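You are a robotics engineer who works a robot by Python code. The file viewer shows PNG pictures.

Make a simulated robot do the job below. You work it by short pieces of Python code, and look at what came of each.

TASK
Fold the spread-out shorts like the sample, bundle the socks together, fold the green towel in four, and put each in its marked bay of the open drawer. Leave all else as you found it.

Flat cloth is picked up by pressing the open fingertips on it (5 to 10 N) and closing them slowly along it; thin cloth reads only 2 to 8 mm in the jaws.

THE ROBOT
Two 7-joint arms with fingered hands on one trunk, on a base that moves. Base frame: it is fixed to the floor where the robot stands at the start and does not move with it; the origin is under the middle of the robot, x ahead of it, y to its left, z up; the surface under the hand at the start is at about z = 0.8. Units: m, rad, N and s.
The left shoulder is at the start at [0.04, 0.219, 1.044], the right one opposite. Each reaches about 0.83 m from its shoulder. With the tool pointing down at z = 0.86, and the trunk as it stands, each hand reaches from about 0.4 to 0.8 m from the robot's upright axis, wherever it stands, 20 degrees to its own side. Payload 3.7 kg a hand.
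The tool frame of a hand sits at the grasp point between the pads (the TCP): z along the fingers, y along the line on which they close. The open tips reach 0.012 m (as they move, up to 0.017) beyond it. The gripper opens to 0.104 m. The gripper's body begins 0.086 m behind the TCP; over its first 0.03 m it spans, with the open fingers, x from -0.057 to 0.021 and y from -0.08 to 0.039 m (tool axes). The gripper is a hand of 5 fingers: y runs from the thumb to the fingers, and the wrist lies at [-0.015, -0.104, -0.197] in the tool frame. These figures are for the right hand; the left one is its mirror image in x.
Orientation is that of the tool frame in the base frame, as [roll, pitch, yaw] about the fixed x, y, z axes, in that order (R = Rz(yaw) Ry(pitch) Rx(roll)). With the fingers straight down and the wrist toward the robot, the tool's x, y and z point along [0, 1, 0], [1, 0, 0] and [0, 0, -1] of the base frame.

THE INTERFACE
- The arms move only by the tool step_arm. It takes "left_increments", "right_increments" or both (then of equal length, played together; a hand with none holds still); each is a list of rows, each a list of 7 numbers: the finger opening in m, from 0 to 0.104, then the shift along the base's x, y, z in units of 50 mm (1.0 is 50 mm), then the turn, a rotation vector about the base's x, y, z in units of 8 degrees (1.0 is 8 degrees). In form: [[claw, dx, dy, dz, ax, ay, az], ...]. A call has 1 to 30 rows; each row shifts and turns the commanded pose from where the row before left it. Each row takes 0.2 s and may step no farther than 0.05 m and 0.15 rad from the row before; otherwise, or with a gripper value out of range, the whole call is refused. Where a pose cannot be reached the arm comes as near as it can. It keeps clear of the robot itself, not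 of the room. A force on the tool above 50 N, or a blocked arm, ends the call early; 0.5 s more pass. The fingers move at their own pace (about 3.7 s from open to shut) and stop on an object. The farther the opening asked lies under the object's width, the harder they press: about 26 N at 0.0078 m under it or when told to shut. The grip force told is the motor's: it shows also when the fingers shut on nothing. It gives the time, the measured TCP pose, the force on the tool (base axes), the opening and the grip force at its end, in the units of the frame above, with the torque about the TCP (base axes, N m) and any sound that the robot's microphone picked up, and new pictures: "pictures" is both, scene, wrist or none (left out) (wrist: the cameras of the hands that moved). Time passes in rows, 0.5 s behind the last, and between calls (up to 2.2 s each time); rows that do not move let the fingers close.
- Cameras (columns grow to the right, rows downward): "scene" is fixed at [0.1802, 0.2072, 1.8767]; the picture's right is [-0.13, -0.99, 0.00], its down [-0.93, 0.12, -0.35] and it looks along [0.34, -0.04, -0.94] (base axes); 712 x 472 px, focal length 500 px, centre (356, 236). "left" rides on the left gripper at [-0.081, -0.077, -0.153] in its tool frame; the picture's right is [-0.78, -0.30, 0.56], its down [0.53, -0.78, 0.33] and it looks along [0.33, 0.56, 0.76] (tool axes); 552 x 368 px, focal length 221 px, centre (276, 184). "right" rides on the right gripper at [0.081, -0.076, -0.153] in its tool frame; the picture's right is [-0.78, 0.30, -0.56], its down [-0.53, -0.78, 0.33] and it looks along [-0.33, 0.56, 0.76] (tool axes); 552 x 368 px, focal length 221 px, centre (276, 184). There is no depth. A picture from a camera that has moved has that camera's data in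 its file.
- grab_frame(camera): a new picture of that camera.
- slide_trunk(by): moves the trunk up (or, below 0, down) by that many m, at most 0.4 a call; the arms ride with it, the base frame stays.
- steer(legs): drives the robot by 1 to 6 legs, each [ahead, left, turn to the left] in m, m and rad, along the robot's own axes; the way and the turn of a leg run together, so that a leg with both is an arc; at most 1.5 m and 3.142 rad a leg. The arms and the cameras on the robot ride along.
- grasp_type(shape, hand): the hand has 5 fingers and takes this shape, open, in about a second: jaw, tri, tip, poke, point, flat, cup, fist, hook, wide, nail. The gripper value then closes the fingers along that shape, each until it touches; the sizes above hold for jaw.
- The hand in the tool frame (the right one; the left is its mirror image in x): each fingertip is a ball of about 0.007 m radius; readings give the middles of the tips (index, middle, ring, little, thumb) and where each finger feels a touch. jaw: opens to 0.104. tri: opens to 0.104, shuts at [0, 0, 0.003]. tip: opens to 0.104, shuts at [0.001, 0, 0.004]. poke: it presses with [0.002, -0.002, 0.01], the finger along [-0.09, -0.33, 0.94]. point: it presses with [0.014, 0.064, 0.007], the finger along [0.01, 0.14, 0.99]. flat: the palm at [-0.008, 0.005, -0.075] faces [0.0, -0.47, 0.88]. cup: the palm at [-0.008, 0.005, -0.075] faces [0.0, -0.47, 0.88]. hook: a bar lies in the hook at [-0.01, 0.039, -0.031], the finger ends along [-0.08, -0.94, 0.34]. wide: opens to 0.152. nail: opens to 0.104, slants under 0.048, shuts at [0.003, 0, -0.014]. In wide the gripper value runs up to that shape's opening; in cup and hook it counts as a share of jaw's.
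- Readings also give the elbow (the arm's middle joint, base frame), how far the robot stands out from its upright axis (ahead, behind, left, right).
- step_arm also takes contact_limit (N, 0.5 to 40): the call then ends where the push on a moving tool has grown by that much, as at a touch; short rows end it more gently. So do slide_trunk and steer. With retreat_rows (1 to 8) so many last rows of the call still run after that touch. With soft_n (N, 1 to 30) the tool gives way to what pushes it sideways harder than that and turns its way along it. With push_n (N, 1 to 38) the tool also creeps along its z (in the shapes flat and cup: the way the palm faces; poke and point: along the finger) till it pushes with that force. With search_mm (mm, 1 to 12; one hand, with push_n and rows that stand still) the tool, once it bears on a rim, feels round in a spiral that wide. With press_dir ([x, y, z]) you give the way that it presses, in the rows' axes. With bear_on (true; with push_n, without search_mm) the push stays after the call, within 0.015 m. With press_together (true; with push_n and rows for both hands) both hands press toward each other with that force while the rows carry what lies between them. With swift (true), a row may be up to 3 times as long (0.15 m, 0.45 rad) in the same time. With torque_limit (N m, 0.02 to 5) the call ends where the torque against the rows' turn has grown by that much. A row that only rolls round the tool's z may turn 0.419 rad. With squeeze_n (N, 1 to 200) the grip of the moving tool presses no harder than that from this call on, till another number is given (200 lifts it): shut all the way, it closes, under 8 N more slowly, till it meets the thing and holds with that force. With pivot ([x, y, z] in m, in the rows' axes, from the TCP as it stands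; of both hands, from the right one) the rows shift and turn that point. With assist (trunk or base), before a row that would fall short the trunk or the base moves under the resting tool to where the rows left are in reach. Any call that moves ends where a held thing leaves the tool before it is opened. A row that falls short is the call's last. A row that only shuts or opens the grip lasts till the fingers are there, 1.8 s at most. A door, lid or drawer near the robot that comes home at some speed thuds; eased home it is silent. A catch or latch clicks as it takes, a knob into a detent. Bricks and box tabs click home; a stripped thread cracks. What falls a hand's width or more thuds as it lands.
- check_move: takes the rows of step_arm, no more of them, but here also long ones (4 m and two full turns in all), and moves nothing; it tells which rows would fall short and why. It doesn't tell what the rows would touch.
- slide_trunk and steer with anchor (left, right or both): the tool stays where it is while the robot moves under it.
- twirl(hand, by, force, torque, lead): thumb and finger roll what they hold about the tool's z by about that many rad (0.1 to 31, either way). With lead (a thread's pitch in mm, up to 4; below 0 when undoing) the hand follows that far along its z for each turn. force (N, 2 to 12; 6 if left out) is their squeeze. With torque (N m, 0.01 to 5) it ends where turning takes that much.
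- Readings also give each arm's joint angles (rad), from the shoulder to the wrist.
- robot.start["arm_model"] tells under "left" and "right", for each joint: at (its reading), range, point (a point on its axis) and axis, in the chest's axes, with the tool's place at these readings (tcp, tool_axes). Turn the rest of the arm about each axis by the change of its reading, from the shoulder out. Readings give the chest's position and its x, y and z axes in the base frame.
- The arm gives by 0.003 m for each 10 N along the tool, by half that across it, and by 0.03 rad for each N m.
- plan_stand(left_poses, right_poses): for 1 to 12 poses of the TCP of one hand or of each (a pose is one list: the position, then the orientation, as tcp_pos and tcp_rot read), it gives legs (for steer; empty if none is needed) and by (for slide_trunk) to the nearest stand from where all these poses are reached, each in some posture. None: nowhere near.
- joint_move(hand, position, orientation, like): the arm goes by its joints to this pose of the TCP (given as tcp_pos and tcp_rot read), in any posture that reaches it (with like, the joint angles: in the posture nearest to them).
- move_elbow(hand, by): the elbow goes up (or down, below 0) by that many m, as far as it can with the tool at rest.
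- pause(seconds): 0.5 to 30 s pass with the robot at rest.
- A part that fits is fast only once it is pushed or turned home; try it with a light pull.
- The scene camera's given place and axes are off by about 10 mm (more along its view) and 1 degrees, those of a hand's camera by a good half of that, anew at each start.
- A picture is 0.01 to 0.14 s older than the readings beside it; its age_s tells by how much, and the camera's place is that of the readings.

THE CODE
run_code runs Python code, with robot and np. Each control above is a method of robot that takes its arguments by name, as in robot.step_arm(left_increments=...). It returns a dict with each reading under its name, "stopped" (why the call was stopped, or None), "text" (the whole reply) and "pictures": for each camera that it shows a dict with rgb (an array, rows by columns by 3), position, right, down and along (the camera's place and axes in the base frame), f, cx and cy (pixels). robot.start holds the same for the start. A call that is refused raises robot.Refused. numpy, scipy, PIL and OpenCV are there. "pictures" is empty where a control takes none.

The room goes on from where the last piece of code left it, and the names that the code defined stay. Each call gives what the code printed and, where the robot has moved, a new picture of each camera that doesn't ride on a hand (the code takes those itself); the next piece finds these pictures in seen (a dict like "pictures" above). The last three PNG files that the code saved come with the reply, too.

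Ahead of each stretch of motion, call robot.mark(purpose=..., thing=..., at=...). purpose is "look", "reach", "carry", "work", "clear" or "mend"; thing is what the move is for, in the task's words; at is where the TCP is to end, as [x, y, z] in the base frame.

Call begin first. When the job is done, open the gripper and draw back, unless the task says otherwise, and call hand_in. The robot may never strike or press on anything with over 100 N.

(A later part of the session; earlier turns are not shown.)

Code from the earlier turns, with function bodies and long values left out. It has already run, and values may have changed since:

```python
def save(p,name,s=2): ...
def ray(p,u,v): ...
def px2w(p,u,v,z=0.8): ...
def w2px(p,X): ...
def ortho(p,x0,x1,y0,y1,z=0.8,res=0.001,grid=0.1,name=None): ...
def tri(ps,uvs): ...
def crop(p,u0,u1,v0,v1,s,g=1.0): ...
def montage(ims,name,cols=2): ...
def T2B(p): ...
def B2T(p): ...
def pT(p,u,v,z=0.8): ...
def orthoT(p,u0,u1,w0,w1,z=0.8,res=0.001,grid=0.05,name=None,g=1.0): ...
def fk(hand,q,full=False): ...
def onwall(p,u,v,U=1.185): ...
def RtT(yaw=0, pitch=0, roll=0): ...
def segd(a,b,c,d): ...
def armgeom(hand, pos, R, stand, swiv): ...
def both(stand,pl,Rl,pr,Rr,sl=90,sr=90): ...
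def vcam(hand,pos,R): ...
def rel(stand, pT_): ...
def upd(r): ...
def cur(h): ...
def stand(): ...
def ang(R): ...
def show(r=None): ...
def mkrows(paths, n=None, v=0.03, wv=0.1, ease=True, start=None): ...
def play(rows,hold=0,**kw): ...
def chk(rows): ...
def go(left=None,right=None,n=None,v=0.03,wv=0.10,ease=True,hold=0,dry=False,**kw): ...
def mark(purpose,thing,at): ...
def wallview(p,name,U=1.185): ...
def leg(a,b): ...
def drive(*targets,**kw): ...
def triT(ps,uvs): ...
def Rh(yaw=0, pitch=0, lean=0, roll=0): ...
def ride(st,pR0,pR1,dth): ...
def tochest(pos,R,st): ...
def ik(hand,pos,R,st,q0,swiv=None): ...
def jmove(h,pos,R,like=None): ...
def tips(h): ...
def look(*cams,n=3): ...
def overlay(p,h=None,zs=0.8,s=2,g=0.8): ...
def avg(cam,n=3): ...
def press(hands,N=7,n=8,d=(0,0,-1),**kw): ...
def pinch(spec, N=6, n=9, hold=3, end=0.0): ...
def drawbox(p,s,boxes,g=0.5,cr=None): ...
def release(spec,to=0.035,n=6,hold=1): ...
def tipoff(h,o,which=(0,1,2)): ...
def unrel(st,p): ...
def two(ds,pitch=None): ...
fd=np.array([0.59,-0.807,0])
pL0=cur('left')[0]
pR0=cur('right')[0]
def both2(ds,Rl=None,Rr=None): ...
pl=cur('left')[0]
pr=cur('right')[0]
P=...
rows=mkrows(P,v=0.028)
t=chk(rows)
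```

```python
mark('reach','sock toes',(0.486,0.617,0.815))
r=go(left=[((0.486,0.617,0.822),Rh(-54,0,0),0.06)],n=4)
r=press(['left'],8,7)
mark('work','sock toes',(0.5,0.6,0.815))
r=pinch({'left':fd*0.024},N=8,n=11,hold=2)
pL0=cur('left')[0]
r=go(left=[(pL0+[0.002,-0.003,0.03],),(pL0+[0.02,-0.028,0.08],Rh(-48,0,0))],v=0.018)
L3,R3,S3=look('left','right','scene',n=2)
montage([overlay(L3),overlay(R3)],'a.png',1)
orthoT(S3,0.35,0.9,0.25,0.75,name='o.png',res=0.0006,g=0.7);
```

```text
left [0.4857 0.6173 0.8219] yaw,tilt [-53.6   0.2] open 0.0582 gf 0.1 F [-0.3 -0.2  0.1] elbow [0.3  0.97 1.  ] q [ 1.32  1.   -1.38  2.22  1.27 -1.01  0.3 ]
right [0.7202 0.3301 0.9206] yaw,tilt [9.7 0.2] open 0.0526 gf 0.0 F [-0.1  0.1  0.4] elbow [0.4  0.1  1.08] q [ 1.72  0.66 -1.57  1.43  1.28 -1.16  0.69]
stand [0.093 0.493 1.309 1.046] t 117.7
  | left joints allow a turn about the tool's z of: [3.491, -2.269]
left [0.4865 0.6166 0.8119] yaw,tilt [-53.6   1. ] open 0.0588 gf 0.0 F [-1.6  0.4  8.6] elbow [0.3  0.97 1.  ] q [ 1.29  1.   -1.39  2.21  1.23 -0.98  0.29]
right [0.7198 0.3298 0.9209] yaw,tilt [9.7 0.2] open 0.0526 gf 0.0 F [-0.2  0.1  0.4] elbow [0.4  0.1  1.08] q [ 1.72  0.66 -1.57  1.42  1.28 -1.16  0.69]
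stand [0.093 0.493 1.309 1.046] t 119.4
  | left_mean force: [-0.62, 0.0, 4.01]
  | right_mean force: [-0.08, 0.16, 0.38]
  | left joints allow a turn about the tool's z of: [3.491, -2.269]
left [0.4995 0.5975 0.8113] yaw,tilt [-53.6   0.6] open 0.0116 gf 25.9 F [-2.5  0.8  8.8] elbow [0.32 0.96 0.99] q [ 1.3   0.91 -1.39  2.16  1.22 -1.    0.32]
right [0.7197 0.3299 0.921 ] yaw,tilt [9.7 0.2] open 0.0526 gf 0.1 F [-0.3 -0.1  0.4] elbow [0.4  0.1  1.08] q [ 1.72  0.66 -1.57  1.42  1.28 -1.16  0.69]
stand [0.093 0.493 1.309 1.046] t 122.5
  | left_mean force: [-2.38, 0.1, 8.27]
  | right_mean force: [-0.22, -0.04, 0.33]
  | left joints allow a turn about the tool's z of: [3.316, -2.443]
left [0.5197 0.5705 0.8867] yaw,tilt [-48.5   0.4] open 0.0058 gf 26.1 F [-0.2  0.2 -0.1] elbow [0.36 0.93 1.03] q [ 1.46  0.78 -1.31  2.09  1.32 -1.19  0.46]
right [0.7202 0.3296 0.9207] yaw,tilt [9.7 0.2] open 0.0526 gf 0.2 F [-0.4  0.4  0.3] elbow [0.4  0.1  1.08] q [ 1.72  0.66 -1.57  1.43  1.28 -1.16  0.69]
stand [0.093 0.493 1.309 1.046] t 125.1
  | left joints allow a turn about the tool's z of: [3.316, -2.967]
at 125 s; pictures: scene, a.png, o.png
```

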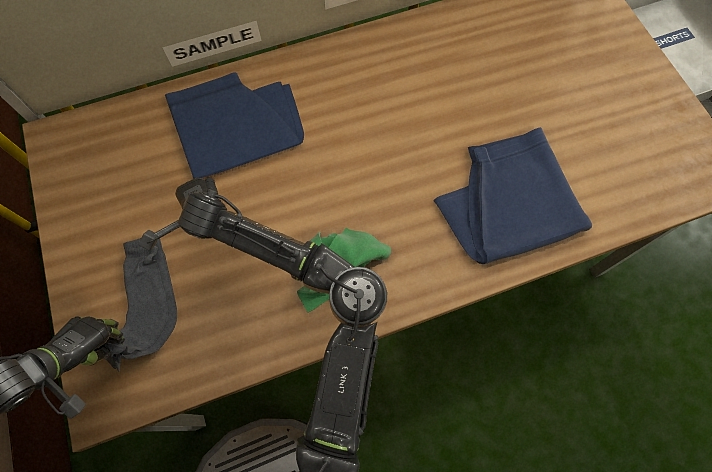

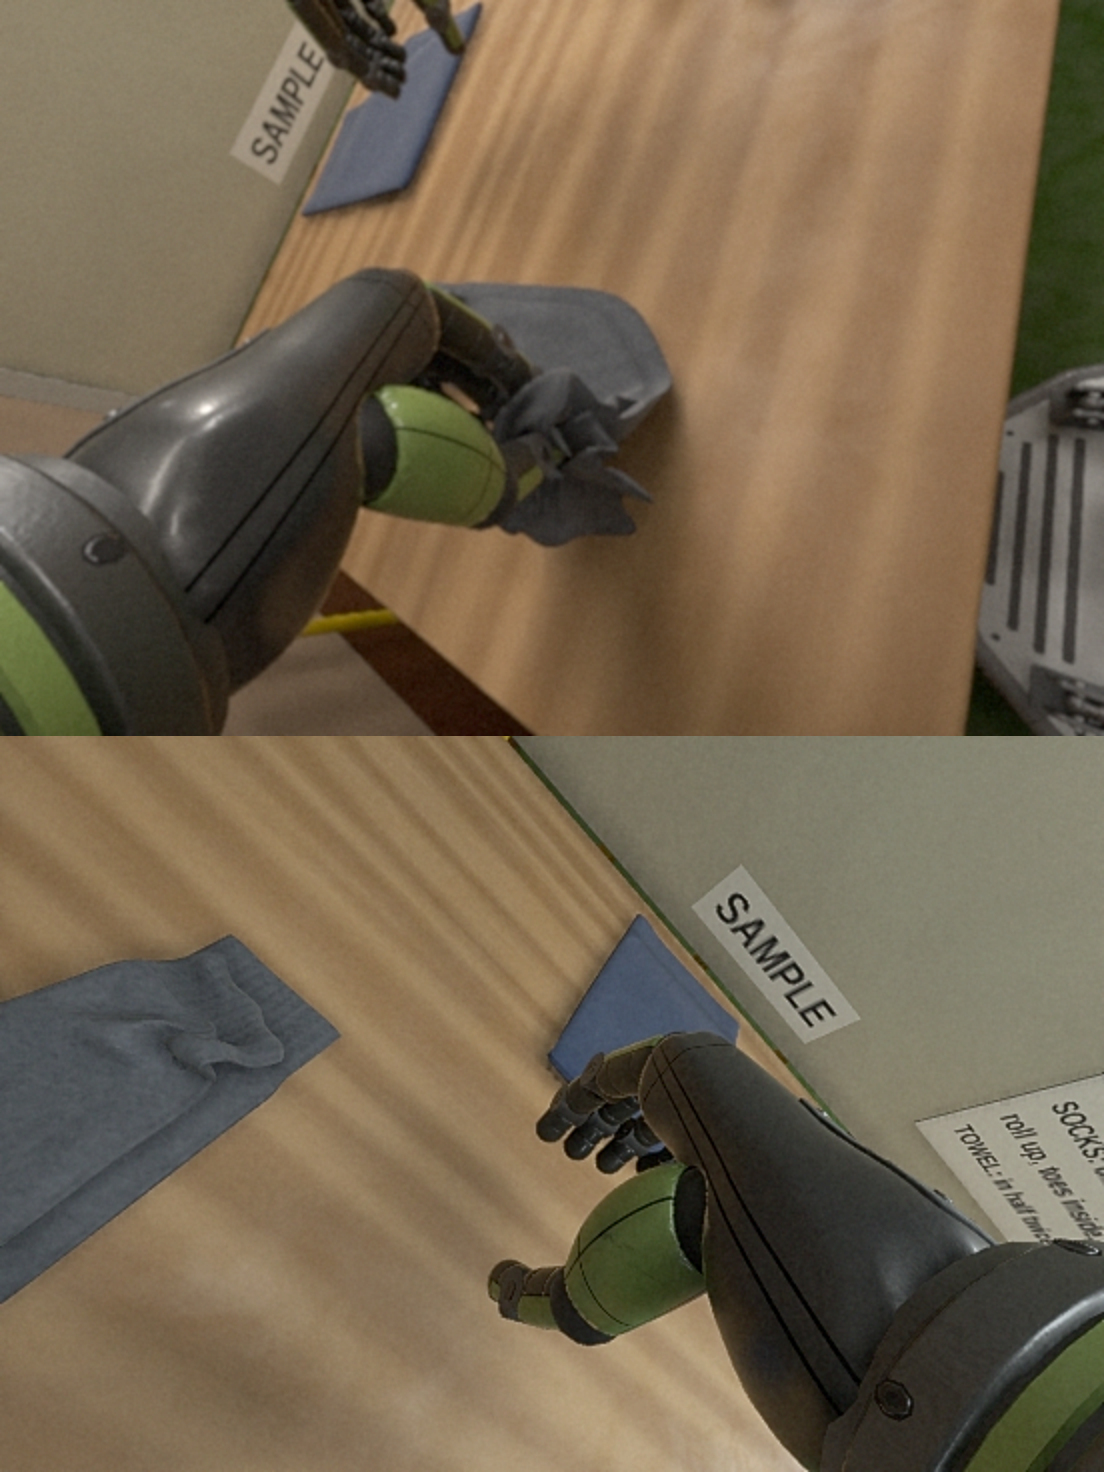

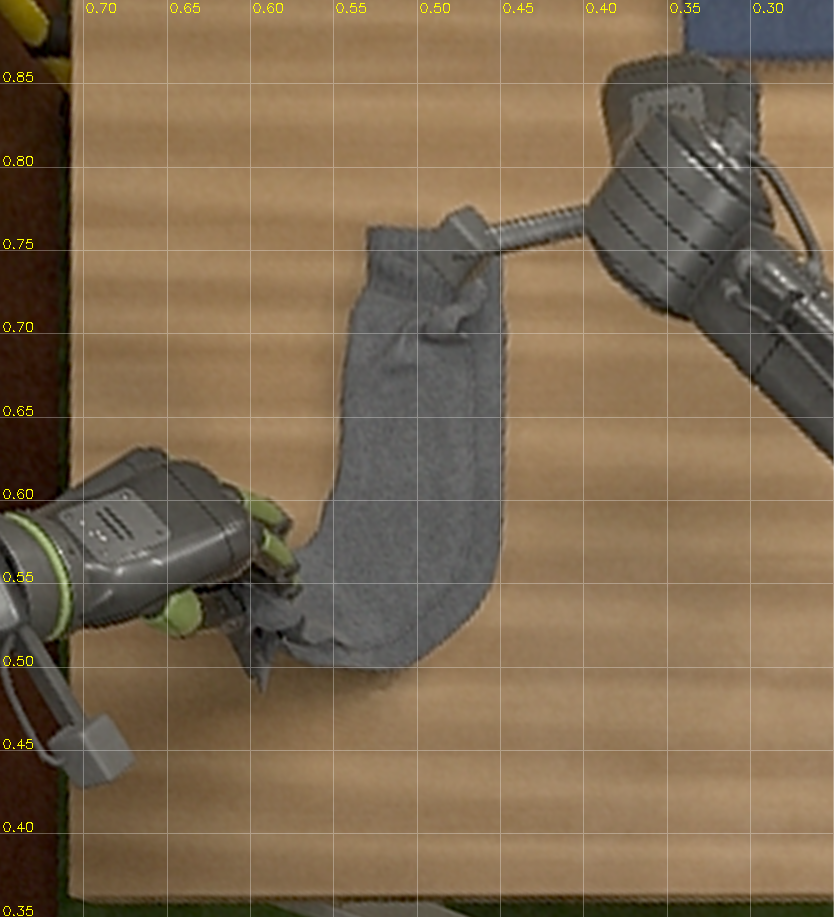

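```python
P=dict(left=[((0.558,0.535,0.912),Rh(-32,-5,0)),((0.62,0.512,0.893),Rh(-12,-14,0)),((0.678,0.506,0.838),Rh(0,-22,0))],
       right=[((0.69,0.27,0.935),Rh(10,0,0)),((0.65,0.22,0.945),),((0.61,0.19,0.95),)])
rows=mkrows(P,v=0.02);t=chk(rows);print(t)
if 'every row' in t:
    mark('work','socks',P['left'][-1][0]);show(play(rows))
    L3,R3,S3=look('left','right','scene',n=2)
    montage([overlay(L3),overlay(R3)],'a.png',1)
    orthoT(S3,0.35,0.9,0.25,0.75,name='o.png',res=0.0006,g=0.7);
```

```text
every row is in reach
left fingertips at the last pose, as now bent (base frame): [[0.559, 0.642, 0.83], [0.554, 0.659, 0.832], [0.547, 0.673, 0.836], [0.549, 0.689, 0.847], [0.545, 0.645, 0.839]]
right fingertips at the last pose, as now bent (base frame): [[0.581, 0.341, 0.946], [0.588, 0.325, 0.946], [0.595, 0.31, 0.95], [0.603, 0.298, 0.962], [0.52, 0.308, 0.947]]
left [0.678  0.5061 0.8382] yaw,tilt [ 0.5 21.7] open 0.0056 gf 25.9 F [-0.5 -0.1  0.3] elbow [0.44 0.73 1.04] q [ 1.54  0.08 -1.44  0.95  1.26 -1.48  0.85]
right [0.6094 0.1901 0.9502] yaw,tilt [10.3  0.4] open 0.0526 gf 0.0 F [0.  0.  0.2] elbow [ 0.28 -0.01  1.08] q [ 1.77  1.18 -1.48  1.83  1.41 -1.25  0.52]
stand [0.093 0.493 1.309 1.046] t 128.9
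  | left joints allow a turn about the tool's z of: [1.047, -0.698]
  | right joints allow a turn about the tool's z of: [2.793, -1.92]
at 130 s; pictures: scene, a.png, o.png
```

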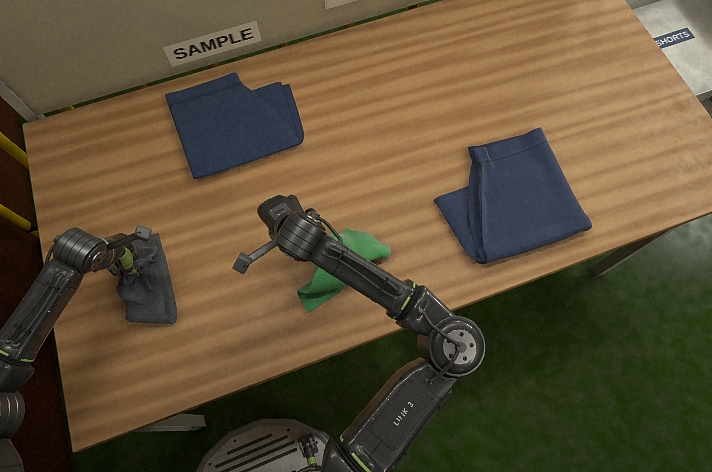

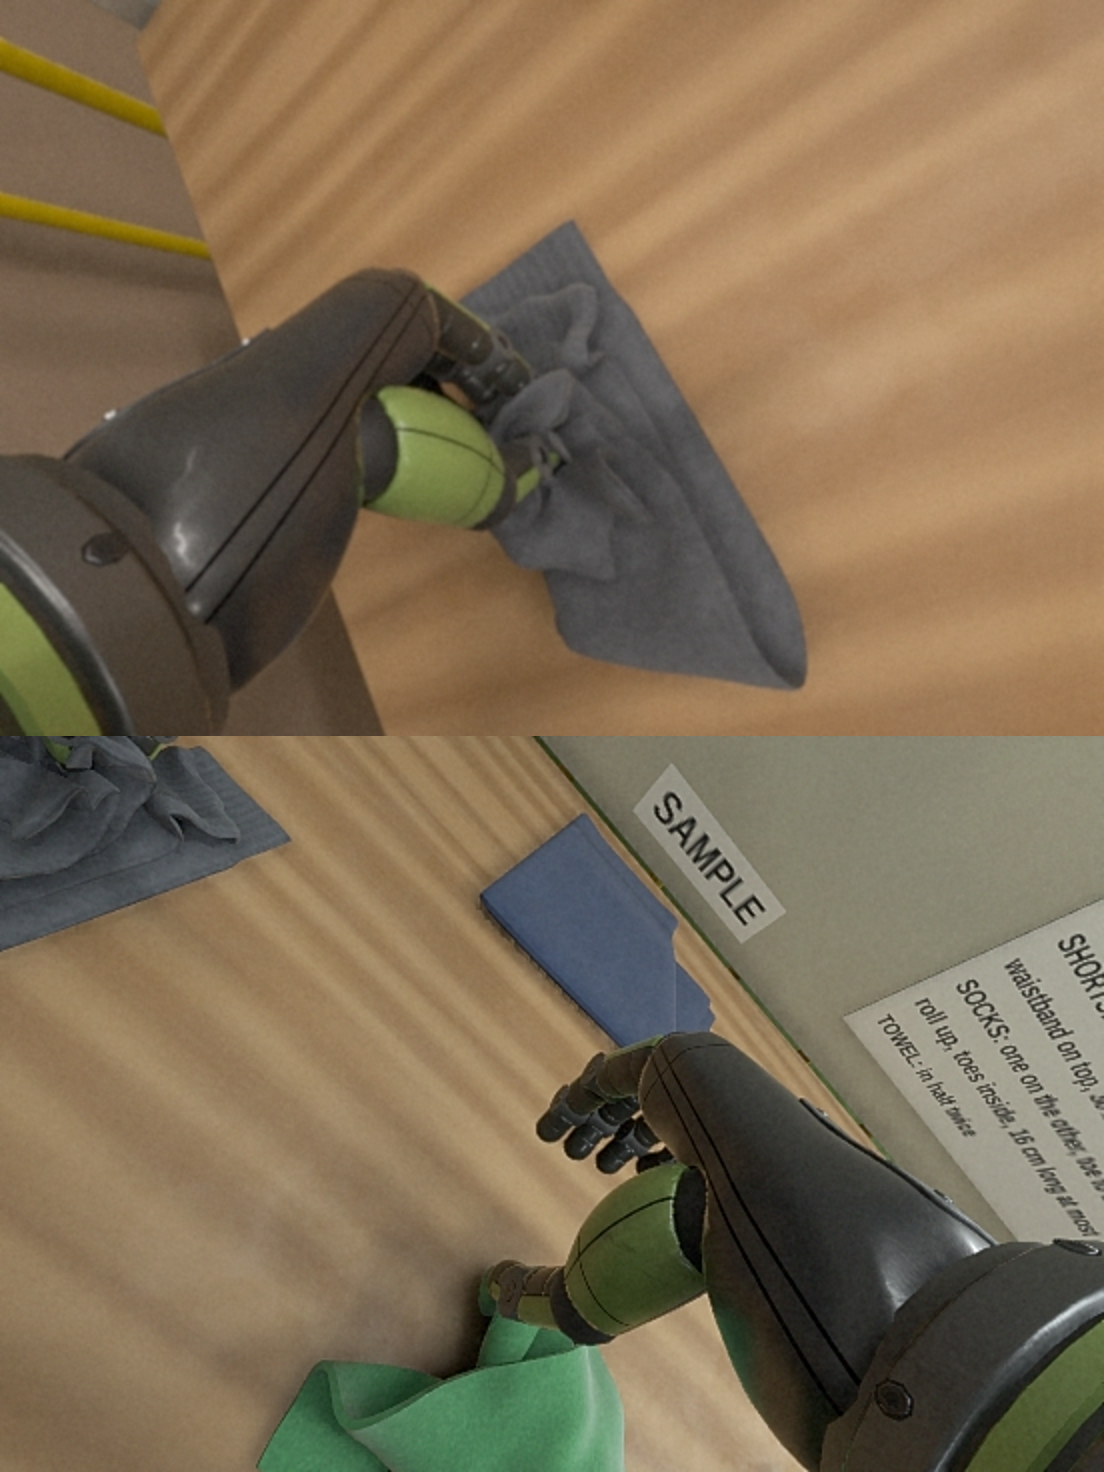

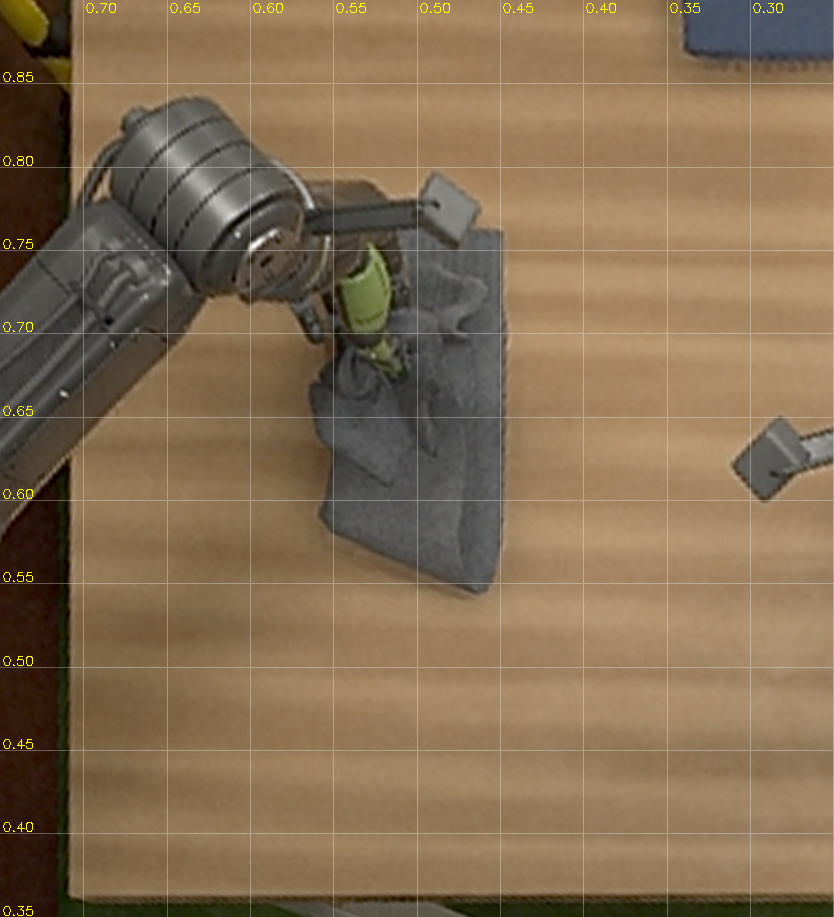

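```python
r=go(left=[((0.68,0.490,0.826),Rh(-4,-22,0))],n=3)
mark('clear','socks',(0.70,0.49,0.88))
r=release({'left':(0.008,0,0.006)},to=0.03,n=4,hold=0)
pl=cur('left')[0]
P=dict(left=[(pl+[0.008,0,0.035],Rh(-2,-15,0),0.05),((0.745,0.497,0.868),Rh(0,0,0),0.05)])
mark('reach','sock cuffs',(0.745,0.497,0.868))
r=go(**P,v=0.02)
L3,R3,S3=look('left','right','scene',n=3)
montage([overlay(L3,'left',0.803),overlay(R3)],'a.png',1)
orthoT(S3,0.35,0.9,0.25,0.75,name='o.png',res=0.0006,g=0.7);
orthoT(L3,0.55,0.85,0.38,0.62,z=0.803,name='b.png',res=0.0004,g=0.7);print(tips('left'))
```

```text
left [0.6797 0.4906 0.8267] yaw,tilt [-3.7 22.2] open 0.0056 gf 25.7 F [-0.6  0.2  0.4] elbow [0.44 0.71 1.03] q [ 1.52  0.03 -1.43  0.88  1.26 -1.45  0.76]
right [0.6094 0.19   0.9501] yaw,tilt [10.3  0.4] open 0.0526 gf 0.1 F [0.  0.  0.2] elbow [ 0.28 -0.01  1.08] q [ 1.77  1.18 -1.48  1.83  1.41 -1.25  0.52]
stand [0.093 0.493 1.309 1.046] t 133.2
  | left joints allow a turn about the tool's z of: [0.873, -0.698]
left [0.6879 0.4902 0.8326] yaw,tilt [-4.2 22.3] open 0.0296 gf 0.0 F [-0.4  0.1  0.3] elbow [0.44 0.7  1.04] q [ 1.53 -0.   -1.42  0.8   1.27 -1.45  0.71]
right [0.6094 0.19   0.95  ] yaw,tilt [10.3  0.4] open 0.0526 gf 0.1 F [-0.1  0.1  0.2] elbow [ 0.28 -0.01  1.08] q [ 1.77  1.18 -1.48  1.83  1.41 -1.25  0.52]
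stand [0.093 0.493 1.309 1.046] t 134.4
  | left joints allow a turn about the tool's z of: [0.873, -0.524]
left [0.7454 0.4976 0.8674] yaw,tilt [0.1 0. ] open 0.0484 gf 0.1 F [ 0.1 -0.2  0. ] elbow [0.44 0.73 1.05] q [ 1.58  0.1  -1.51  1.03  1.02 -1.24  0.98]
right [0.6094 0.1901 0.9501] yaw,tilt [10.3  0.4] open 0.0526 gf 0.1 F [-0.  -0.5  0.3] elbow [ 0.28 -0.01  1.08] q [ 1.78  1.18 -1.49  1.83  1.41 -1.25  0.52]
stand [0.093 0.493 1.309 1.046] t 136.2
  | left joints allow a turn about the tool's z of: [1.222, -0.873]
[[0.7778 0.4912 0.8631]
 [0.7775 0.5089 0.8631]
 [0.7783 0.5246 0.8673]
 [0.7798 0.5403 0.8802]
 [0.7122 0.4979 0.8644]]
at 136 s; pictures: scene, a.png, o.png, b.png
```

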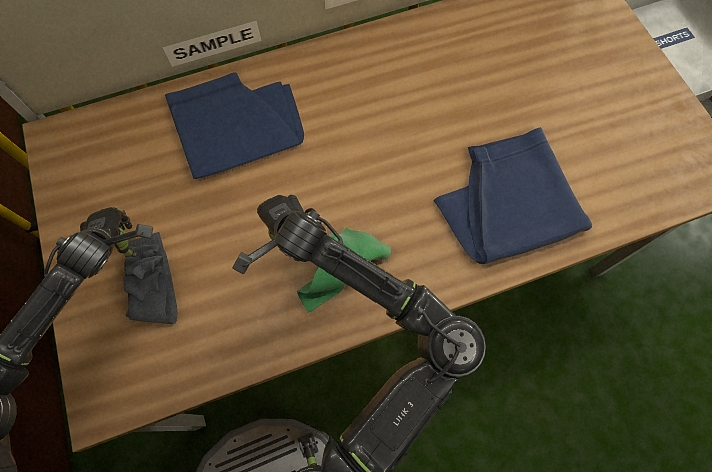

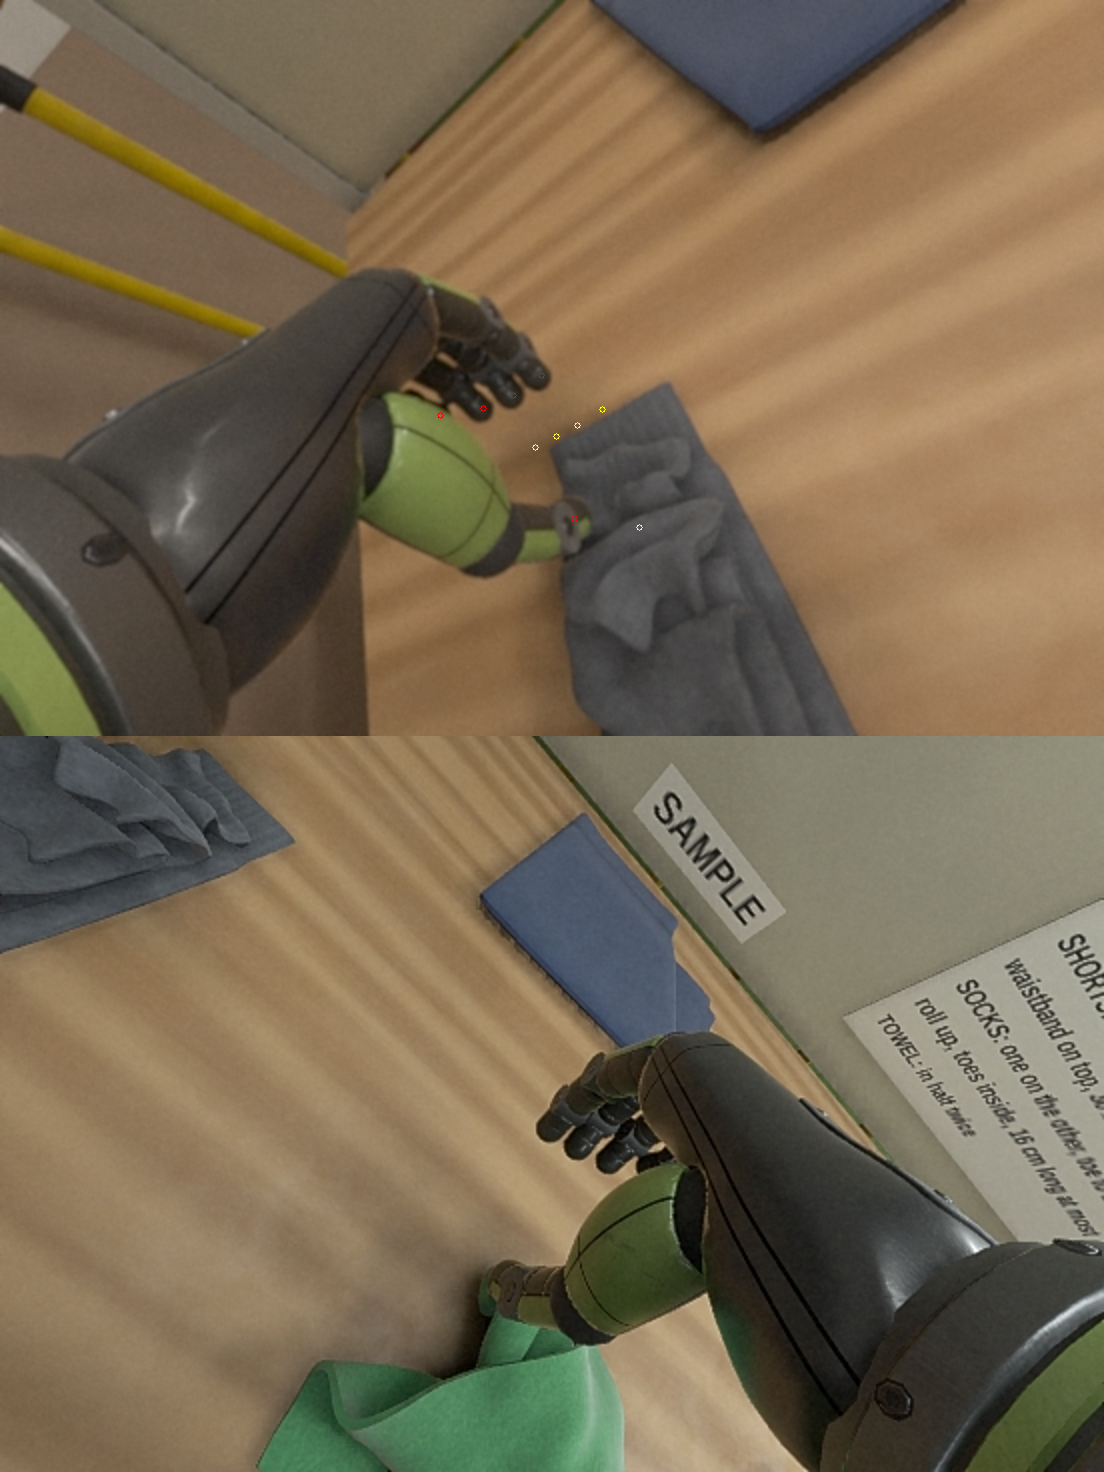

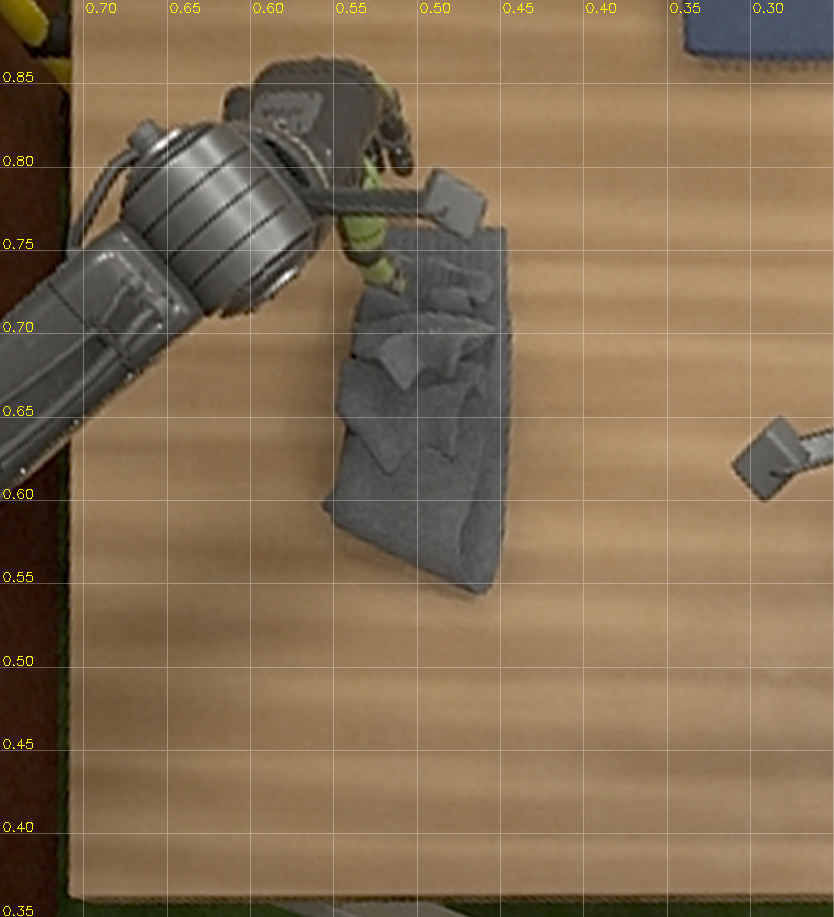

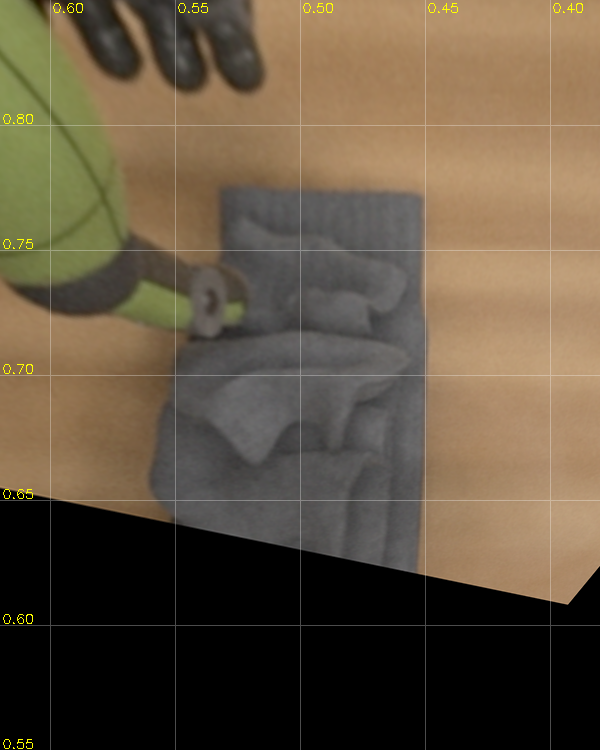

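```python
r=go(left=[((0.754,0.494,0.826),Rh(0,-1.5,0),0.045)],n=4)
r=press(['left'],8,8);print(tips('left'))
mark('work','sock cuffs',(0.735,0.494,0.815))
r=pinch({'left':(-0.018,0,0)},N=8,n=8,hold=2)
pL0=cur('left')[0]
r=go(left=[(pL0+[-0.003,0,0.03],),(pL0+[-0.03,0.002,0.072],Rh(0,8,0))],v=0.015)
L3,R3,S3=look('left','right','scene',n=2)
montage([overlay(L3),overlay(R3)],'a.png',1)
orthoT(S3,0.35,0.9,0.25,0.75,name='o.png',res=0.0006,g=0.7);
```

```text
left [0.7538 0.493  0.8264] yaw,tilt [0.  1.2] open 0.0452 gf 0.1 F [-0.2  0.5  0.1] elbow [0.44 0.72 1.03] q [ 1.51  0.05 -1.52  0.92  0.99 -1.18  0.95]
right [0.6094 0.1901 0.9501] yaw,tilt [10.3  0.4] open 0.0526 gf 0.0 F [-0.3 -0.3  0.4] elbow [ 0.28 -0.01  1.08] q [ 1.78  1.18 -1.49  1.83  1.41 -1.25  0.52]
stand [0.093 0.493 1.309 1.046] t 137.4
  | left joints allow a turn about the tool's z of: [1.047, -0.698]
left [0.7533 0.4932 0.8104] yaw,tilt [-0.1  1.6] open 0.0452 gf 0.0 F [-0.2  0.   8.7] elbow [0.44 0.72 1.02] q [ 1.48  0.05 -1.51  0.91  0.98 -1.15  0.95]
right [0.6089 0.1901 0.9503] yaw,tilt [10.3  0.4] open 0.0526 gf 0.1 F [-0.3 -0.3  0.4] elbow [ 0.28 -0.01  1.08] q [ 1.78  1.18 -1.49  1.83  1.41 -1.25  0.52]
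stand [0.093 0.493 1.309 1.046] t 139.4
  | left_mean force: [-0.21, 0.27, 2.72]
  | right_mean force: [-0.09, -0.36, 0.29]
  | left joints allow a turn about the tool's z of: [1.047, -0.698]
[[0.7827 0.4871 0.8057]
 [0.7832 0.5041 0.805 ]
 [0.7847 0.5198 0.8094]
 [0.7861 0.5356 0.8219]
 [0.7233 0.4943 0.8081]]
left [0.7367 0.4928 0.8115] yaw,tilt [-0.1  1.3] open 0.0 gf 18.4 F [ 2.2 -0.4  9.3] elbow [0.44 0.73 1.02] q [ 1.48  0.1  -1.52  1.04  0.95 -1.19  1.03]
right [0.6092 0.19   0.9501] yaw,tilt [10.3  0.4] open 0.0526 gf 0.1 F [ 0.1 -0.2  0.2] elbow [ 0.28 -0.01  1.08] q [ 1.78  1.18 -1.49  1.82  1.41 -1.25  0.52]
stand [0.093 0.493 1.309 1.046] t 141.9
  | left_mean force: [0.56, -0.08, 9.14]
  | right_mean force: [-0.06, -0.32, 0.33]
  | left joints allow a turn about the tool's z of: [1.222, -0.873]
left [0.7047 0.4957 0.8778] yaw,tilt [0.  7.5] open 0.0 gf 25.8 F [-0.2  0.   0. ] elbow [0.44 0.77 1.05] q [ 1.57  0.22 -1.52  1.4   0.84 -1.33  1.23]
right [0.6093 0.1899 0.95  ] yaw,tilt [10.3  0.4] open 0.0526 gf 0.1 F [ 0.1 -0.2  0.3] elbow [ 0.28 -0.01  1.08] q [ 1.78  1.18 -1.49  1.83  1.41 -1.25  0.52]
stand [0.093 0.493 1.309 1.045] t 144.0
  | left joints allow a turn about the tool's z of: [1.745, -1.396]
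at 144 s; pictures: scene, a.png, o.png
```

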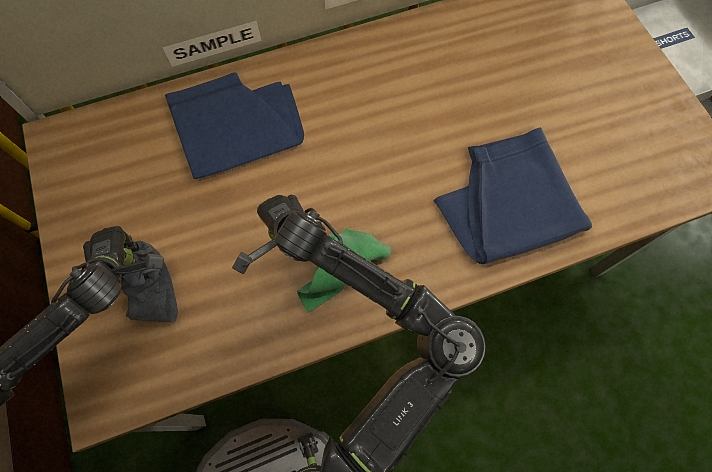

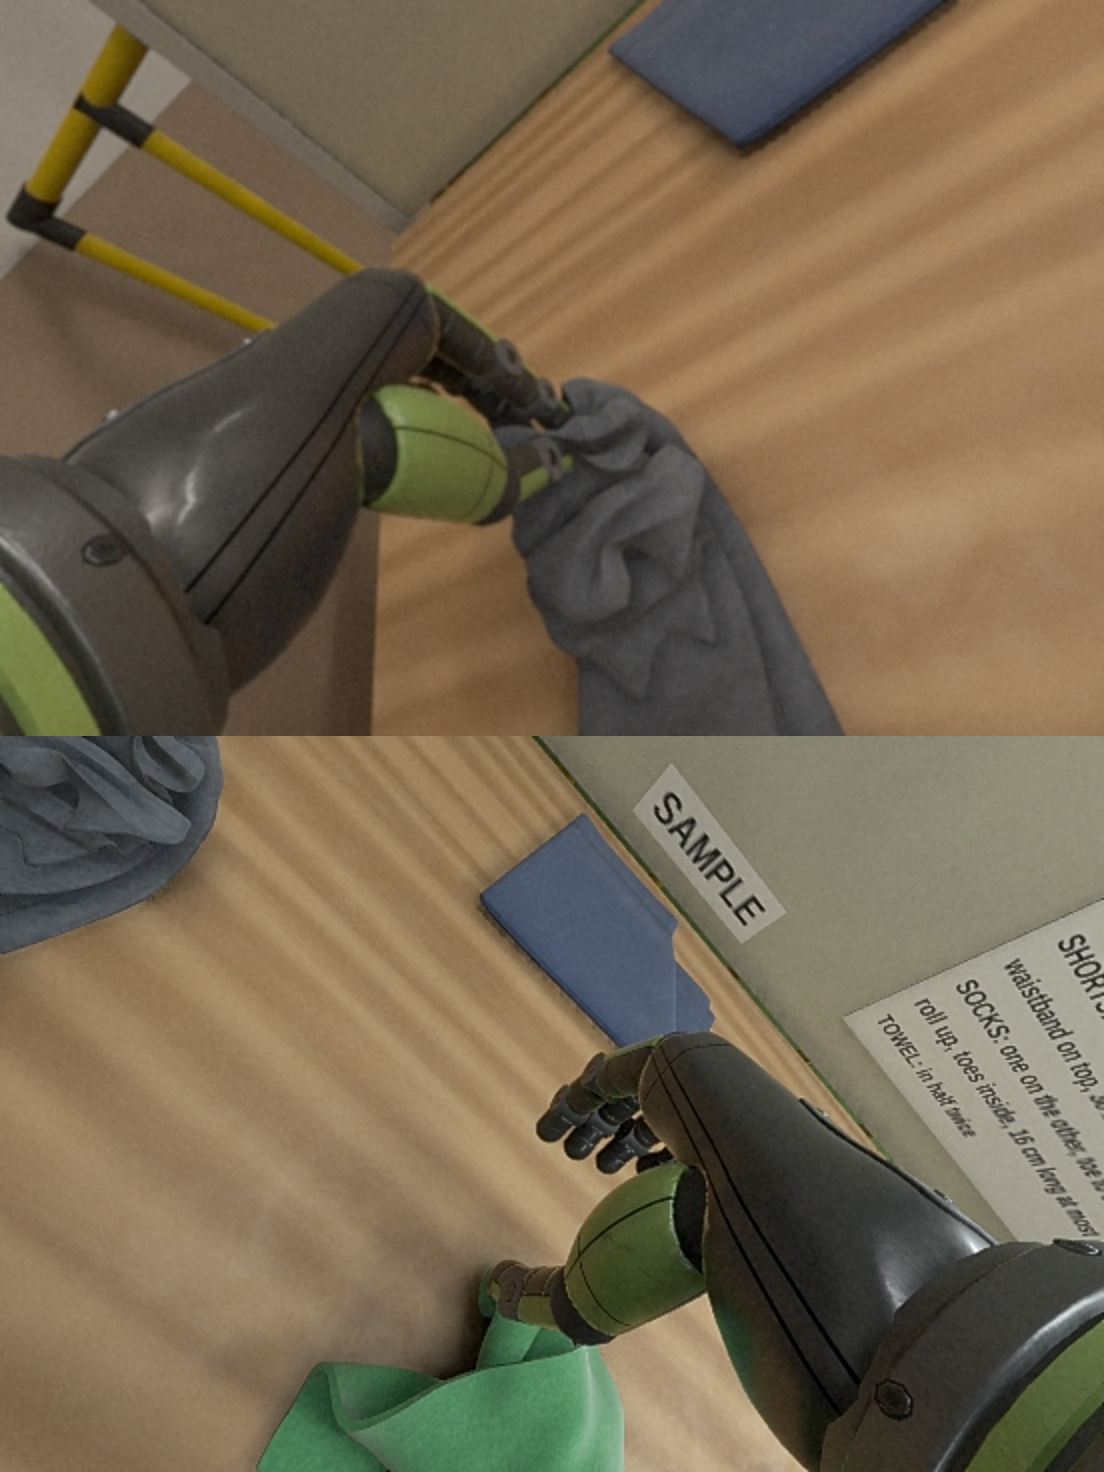

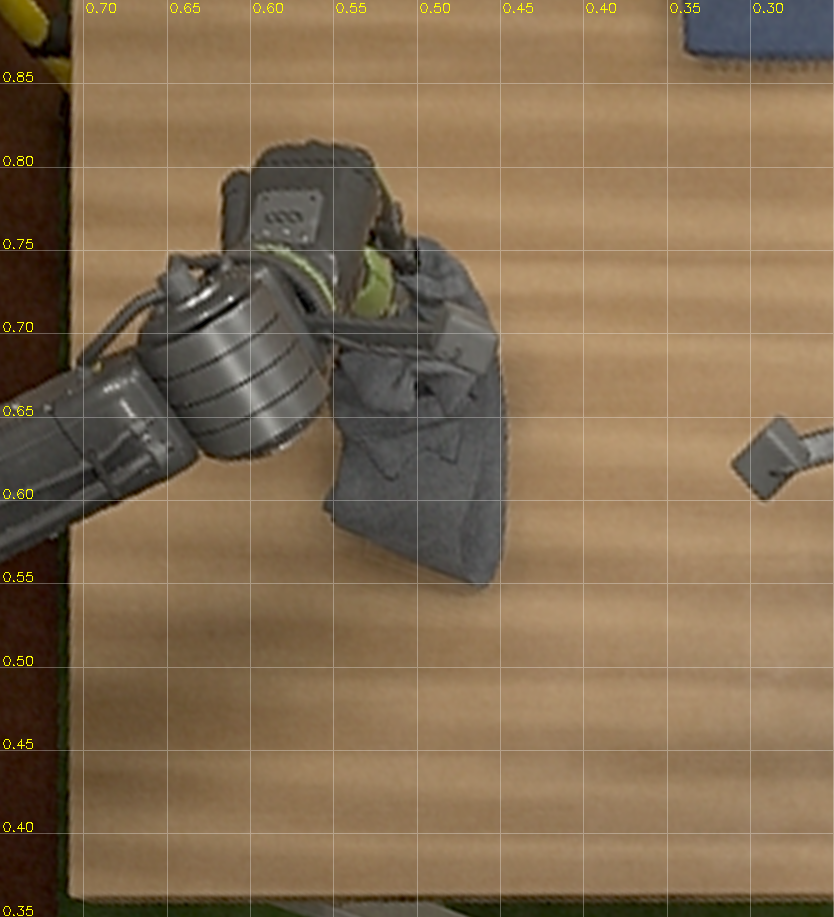

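```python
P=dict(left=[((0.662,0.499,0.889),Rh(-3,18,0)),((0.622,0.505,0.872),Rh(-6,28,0)),((0.598,0.509,0.84),Rh(-8,36,0))])
rows=mkrows(P,v=0.014);t=chk(rows);print(t)
if 'every row' in t:
    mark('work','socks',P['left'][-1][0]);show(play(rows))
    L3,R3,S3=look('left','right','scene',n=2)
    montage([overlay(L3),overlay(R3)],'a.png',1)
    orthoT(S3,0.35,0.9,0.25,0.75,name='o.png',res=0.0006,g=0.7);
```

```text
every row is in reach
left fingertips at the last pose, as now bent (base frame): [[0.479, 0.623, 0.84], [0.473, 0.64, 0.837], [0.467, 0.656, 0.84], [0.461, 0.672, 0.85], [0.465, 0.627, 0.832]]
left [0.5982 0.5082 0.8405] yaw,tilt [-7.7 36.2] open 0.0 gf 25.7 F [ 0.2 -0.1  1.4] elbow [0.41 0.84 0.99] q [ 1.39  0.45 -1.78  2.11 -0.   -1.49  1.72]
right [0.6097 0.1903 0.95  ] yaw,tilt [10.3  0.4] open 0.0526 gf 0.2 F [0.  0.  0.4] elbow [ 0.28 -0.01  1.08] q [ 1.78  1.18 -1.49  1.82  1.41 -1.24  0.52]
stand [0.093 0.493 1.309 1.046] t 147.0
  | left joints allow a turn about the tool's z of: [3.665, -1.222]
at 147 s; pictures: scene, a.png, o.png
```

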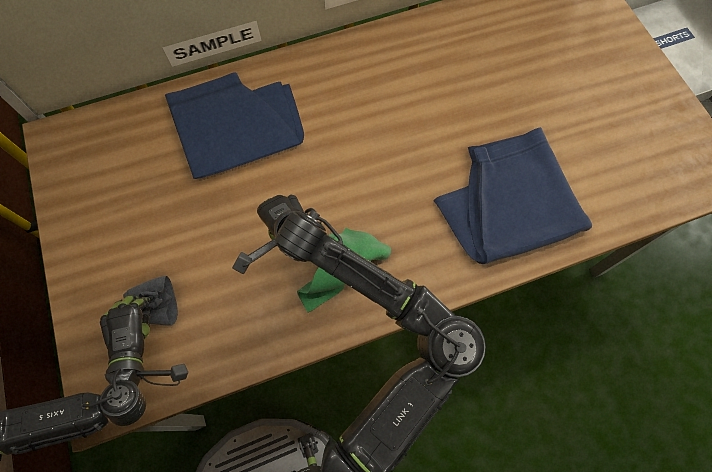

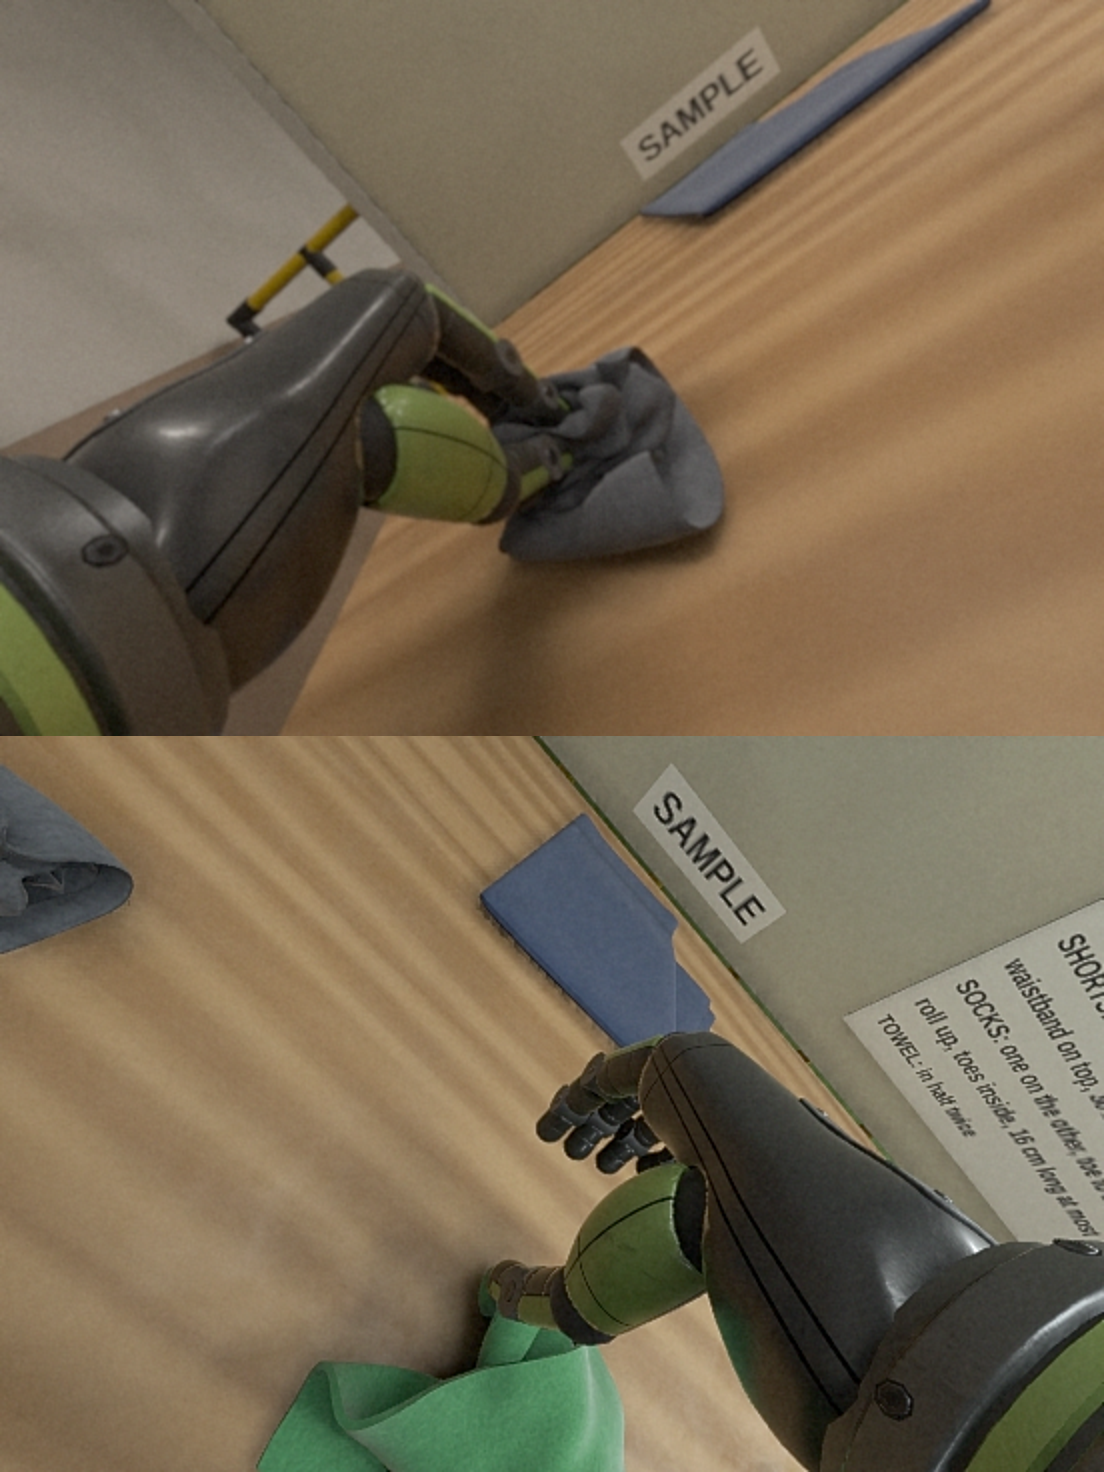

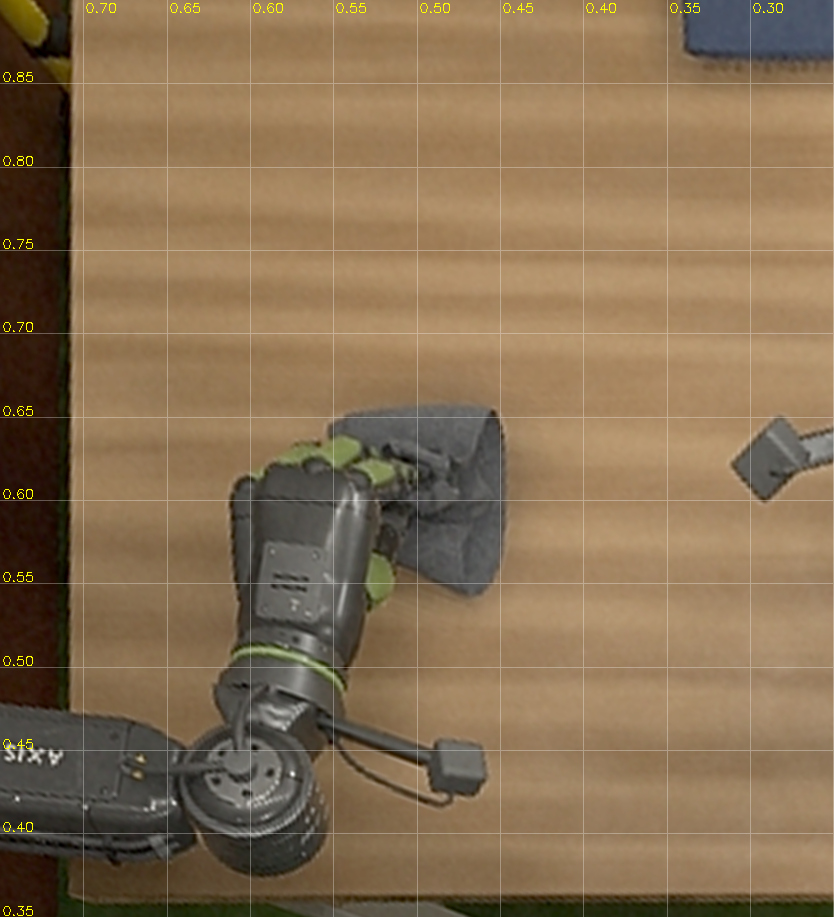

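```python
r=go(left=[((0.594,0.507,0.833),)],n=2,hold=1)
mark('clear','socks',(0.54,0.52,0.92))
r=release({'left':(-0.012,0.001,0.008)},to=0.03,n=4,hold=0)
pl=cur('left')[0]
P=dict(left=[(pl+[-0.025,0.003,-0.002],Rh(-8,25,0),0.03),(pl+[-0.04,0.004,0.03],Rh(-8,18,0),0.04),((0.53,0.60,0.93),Rh(-20,0,0),0.05)])
rows=mkrows(P,v=0.018,wv=0.08);t=chk(rows);print(t)
if 'every row' in t:
    show(play(rows))
    L3,R3,S3=look('left','right','scene',n=4)
    montage([overlay(L3),overlay(R3)],'a.png',1)
    orthoT(S3,0.45,0.75,0.35,0.65,name='o.png',res=0.0004,g=0.7);
```

```text
left [0.5945 0.5077 0.8341] yaw,tilt [-7.5 36.2] open 0.0 gf 26.3 F [ 0.3 -0.1  3. ] elbow [0.41 0.84 0.98] q [ 1.37  0.45 -1.78  2.11 -0.03 -1.5   1.73]
right [0.6096 0.1903 0.9501] yaw,tilt [10.3  0.4] open 0.0526 gf 0.0 F [ 0.1 -0.   0.4] elbow [ 0.28 -0.01  1.08] q [ 1.78  1.18 -1.49  1.82  1.41 -1.24  0.52]
stand [0.093 0.493 1.309 1.046] t 147.7
  | left joints allow a turn about the tool's z of: [3.665, -0.698]
left [0.5819 0.5088 0.8401] yaw,tilt [-7.6 36.1] open 0.0296 gf 0.0 F [-0.2  0.  -0.2] elbow [0.41 0.84 0.99] q [ 1.39  0.45 -1.79  2.16 -0.01 -1.55  1.73]
right [0.6097 0.1903 0.9499] yaw,tilt [10.3  0.4] open 0.0526 gf 0.0 F [ 0.3 -0.2  0.5] elbow [ 0.28 -0.01  1.08] q [ 1.78  1.18 -1.49  1.82  1.41 -1.25  0.52]
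stand [0.093 0.493 1.309 1.046] t 149.1
  | left joints allow a turn about the tool's z of: [3.665, -0.698]
every row is in reach
left fingertips at the last pose, as now bent (base frame): [[0.404, 0.695, 0.926], [0.406, 0.711, 0.926], [0.41, 0.728, 0.93], [0.414, 0.743, 0.943], [0.36, 0.706, 0.927]]
left [0.5302 0.6005 0.9312] yaw,tilt [-20.4   0.2] open 0.048 gf 0.0 F [-0.3 -0.   0.1] elbow [0.36 0.93 1.07] q [ 1.66  0.78 -1.37  2.15  1.22 -1.4   1.01]
right [0.6097 0.1905 0.9501] yaw,tilt [10.3  0.4] open 0.0526 gf 0.1 F [-0.1  0.   0.5] elbow [ 0.28 -0.01  1.08] q [ 1.78  1.18 -1.49  1.82  1.41 -1.24  0.52]
stand [0.093 0.493 1.309 1.047] t 152.2
  | left joints allow a turn about the tool's z of: [3.665, -2.618]
at 152 s; pictures: scene, a.png, o.png
```

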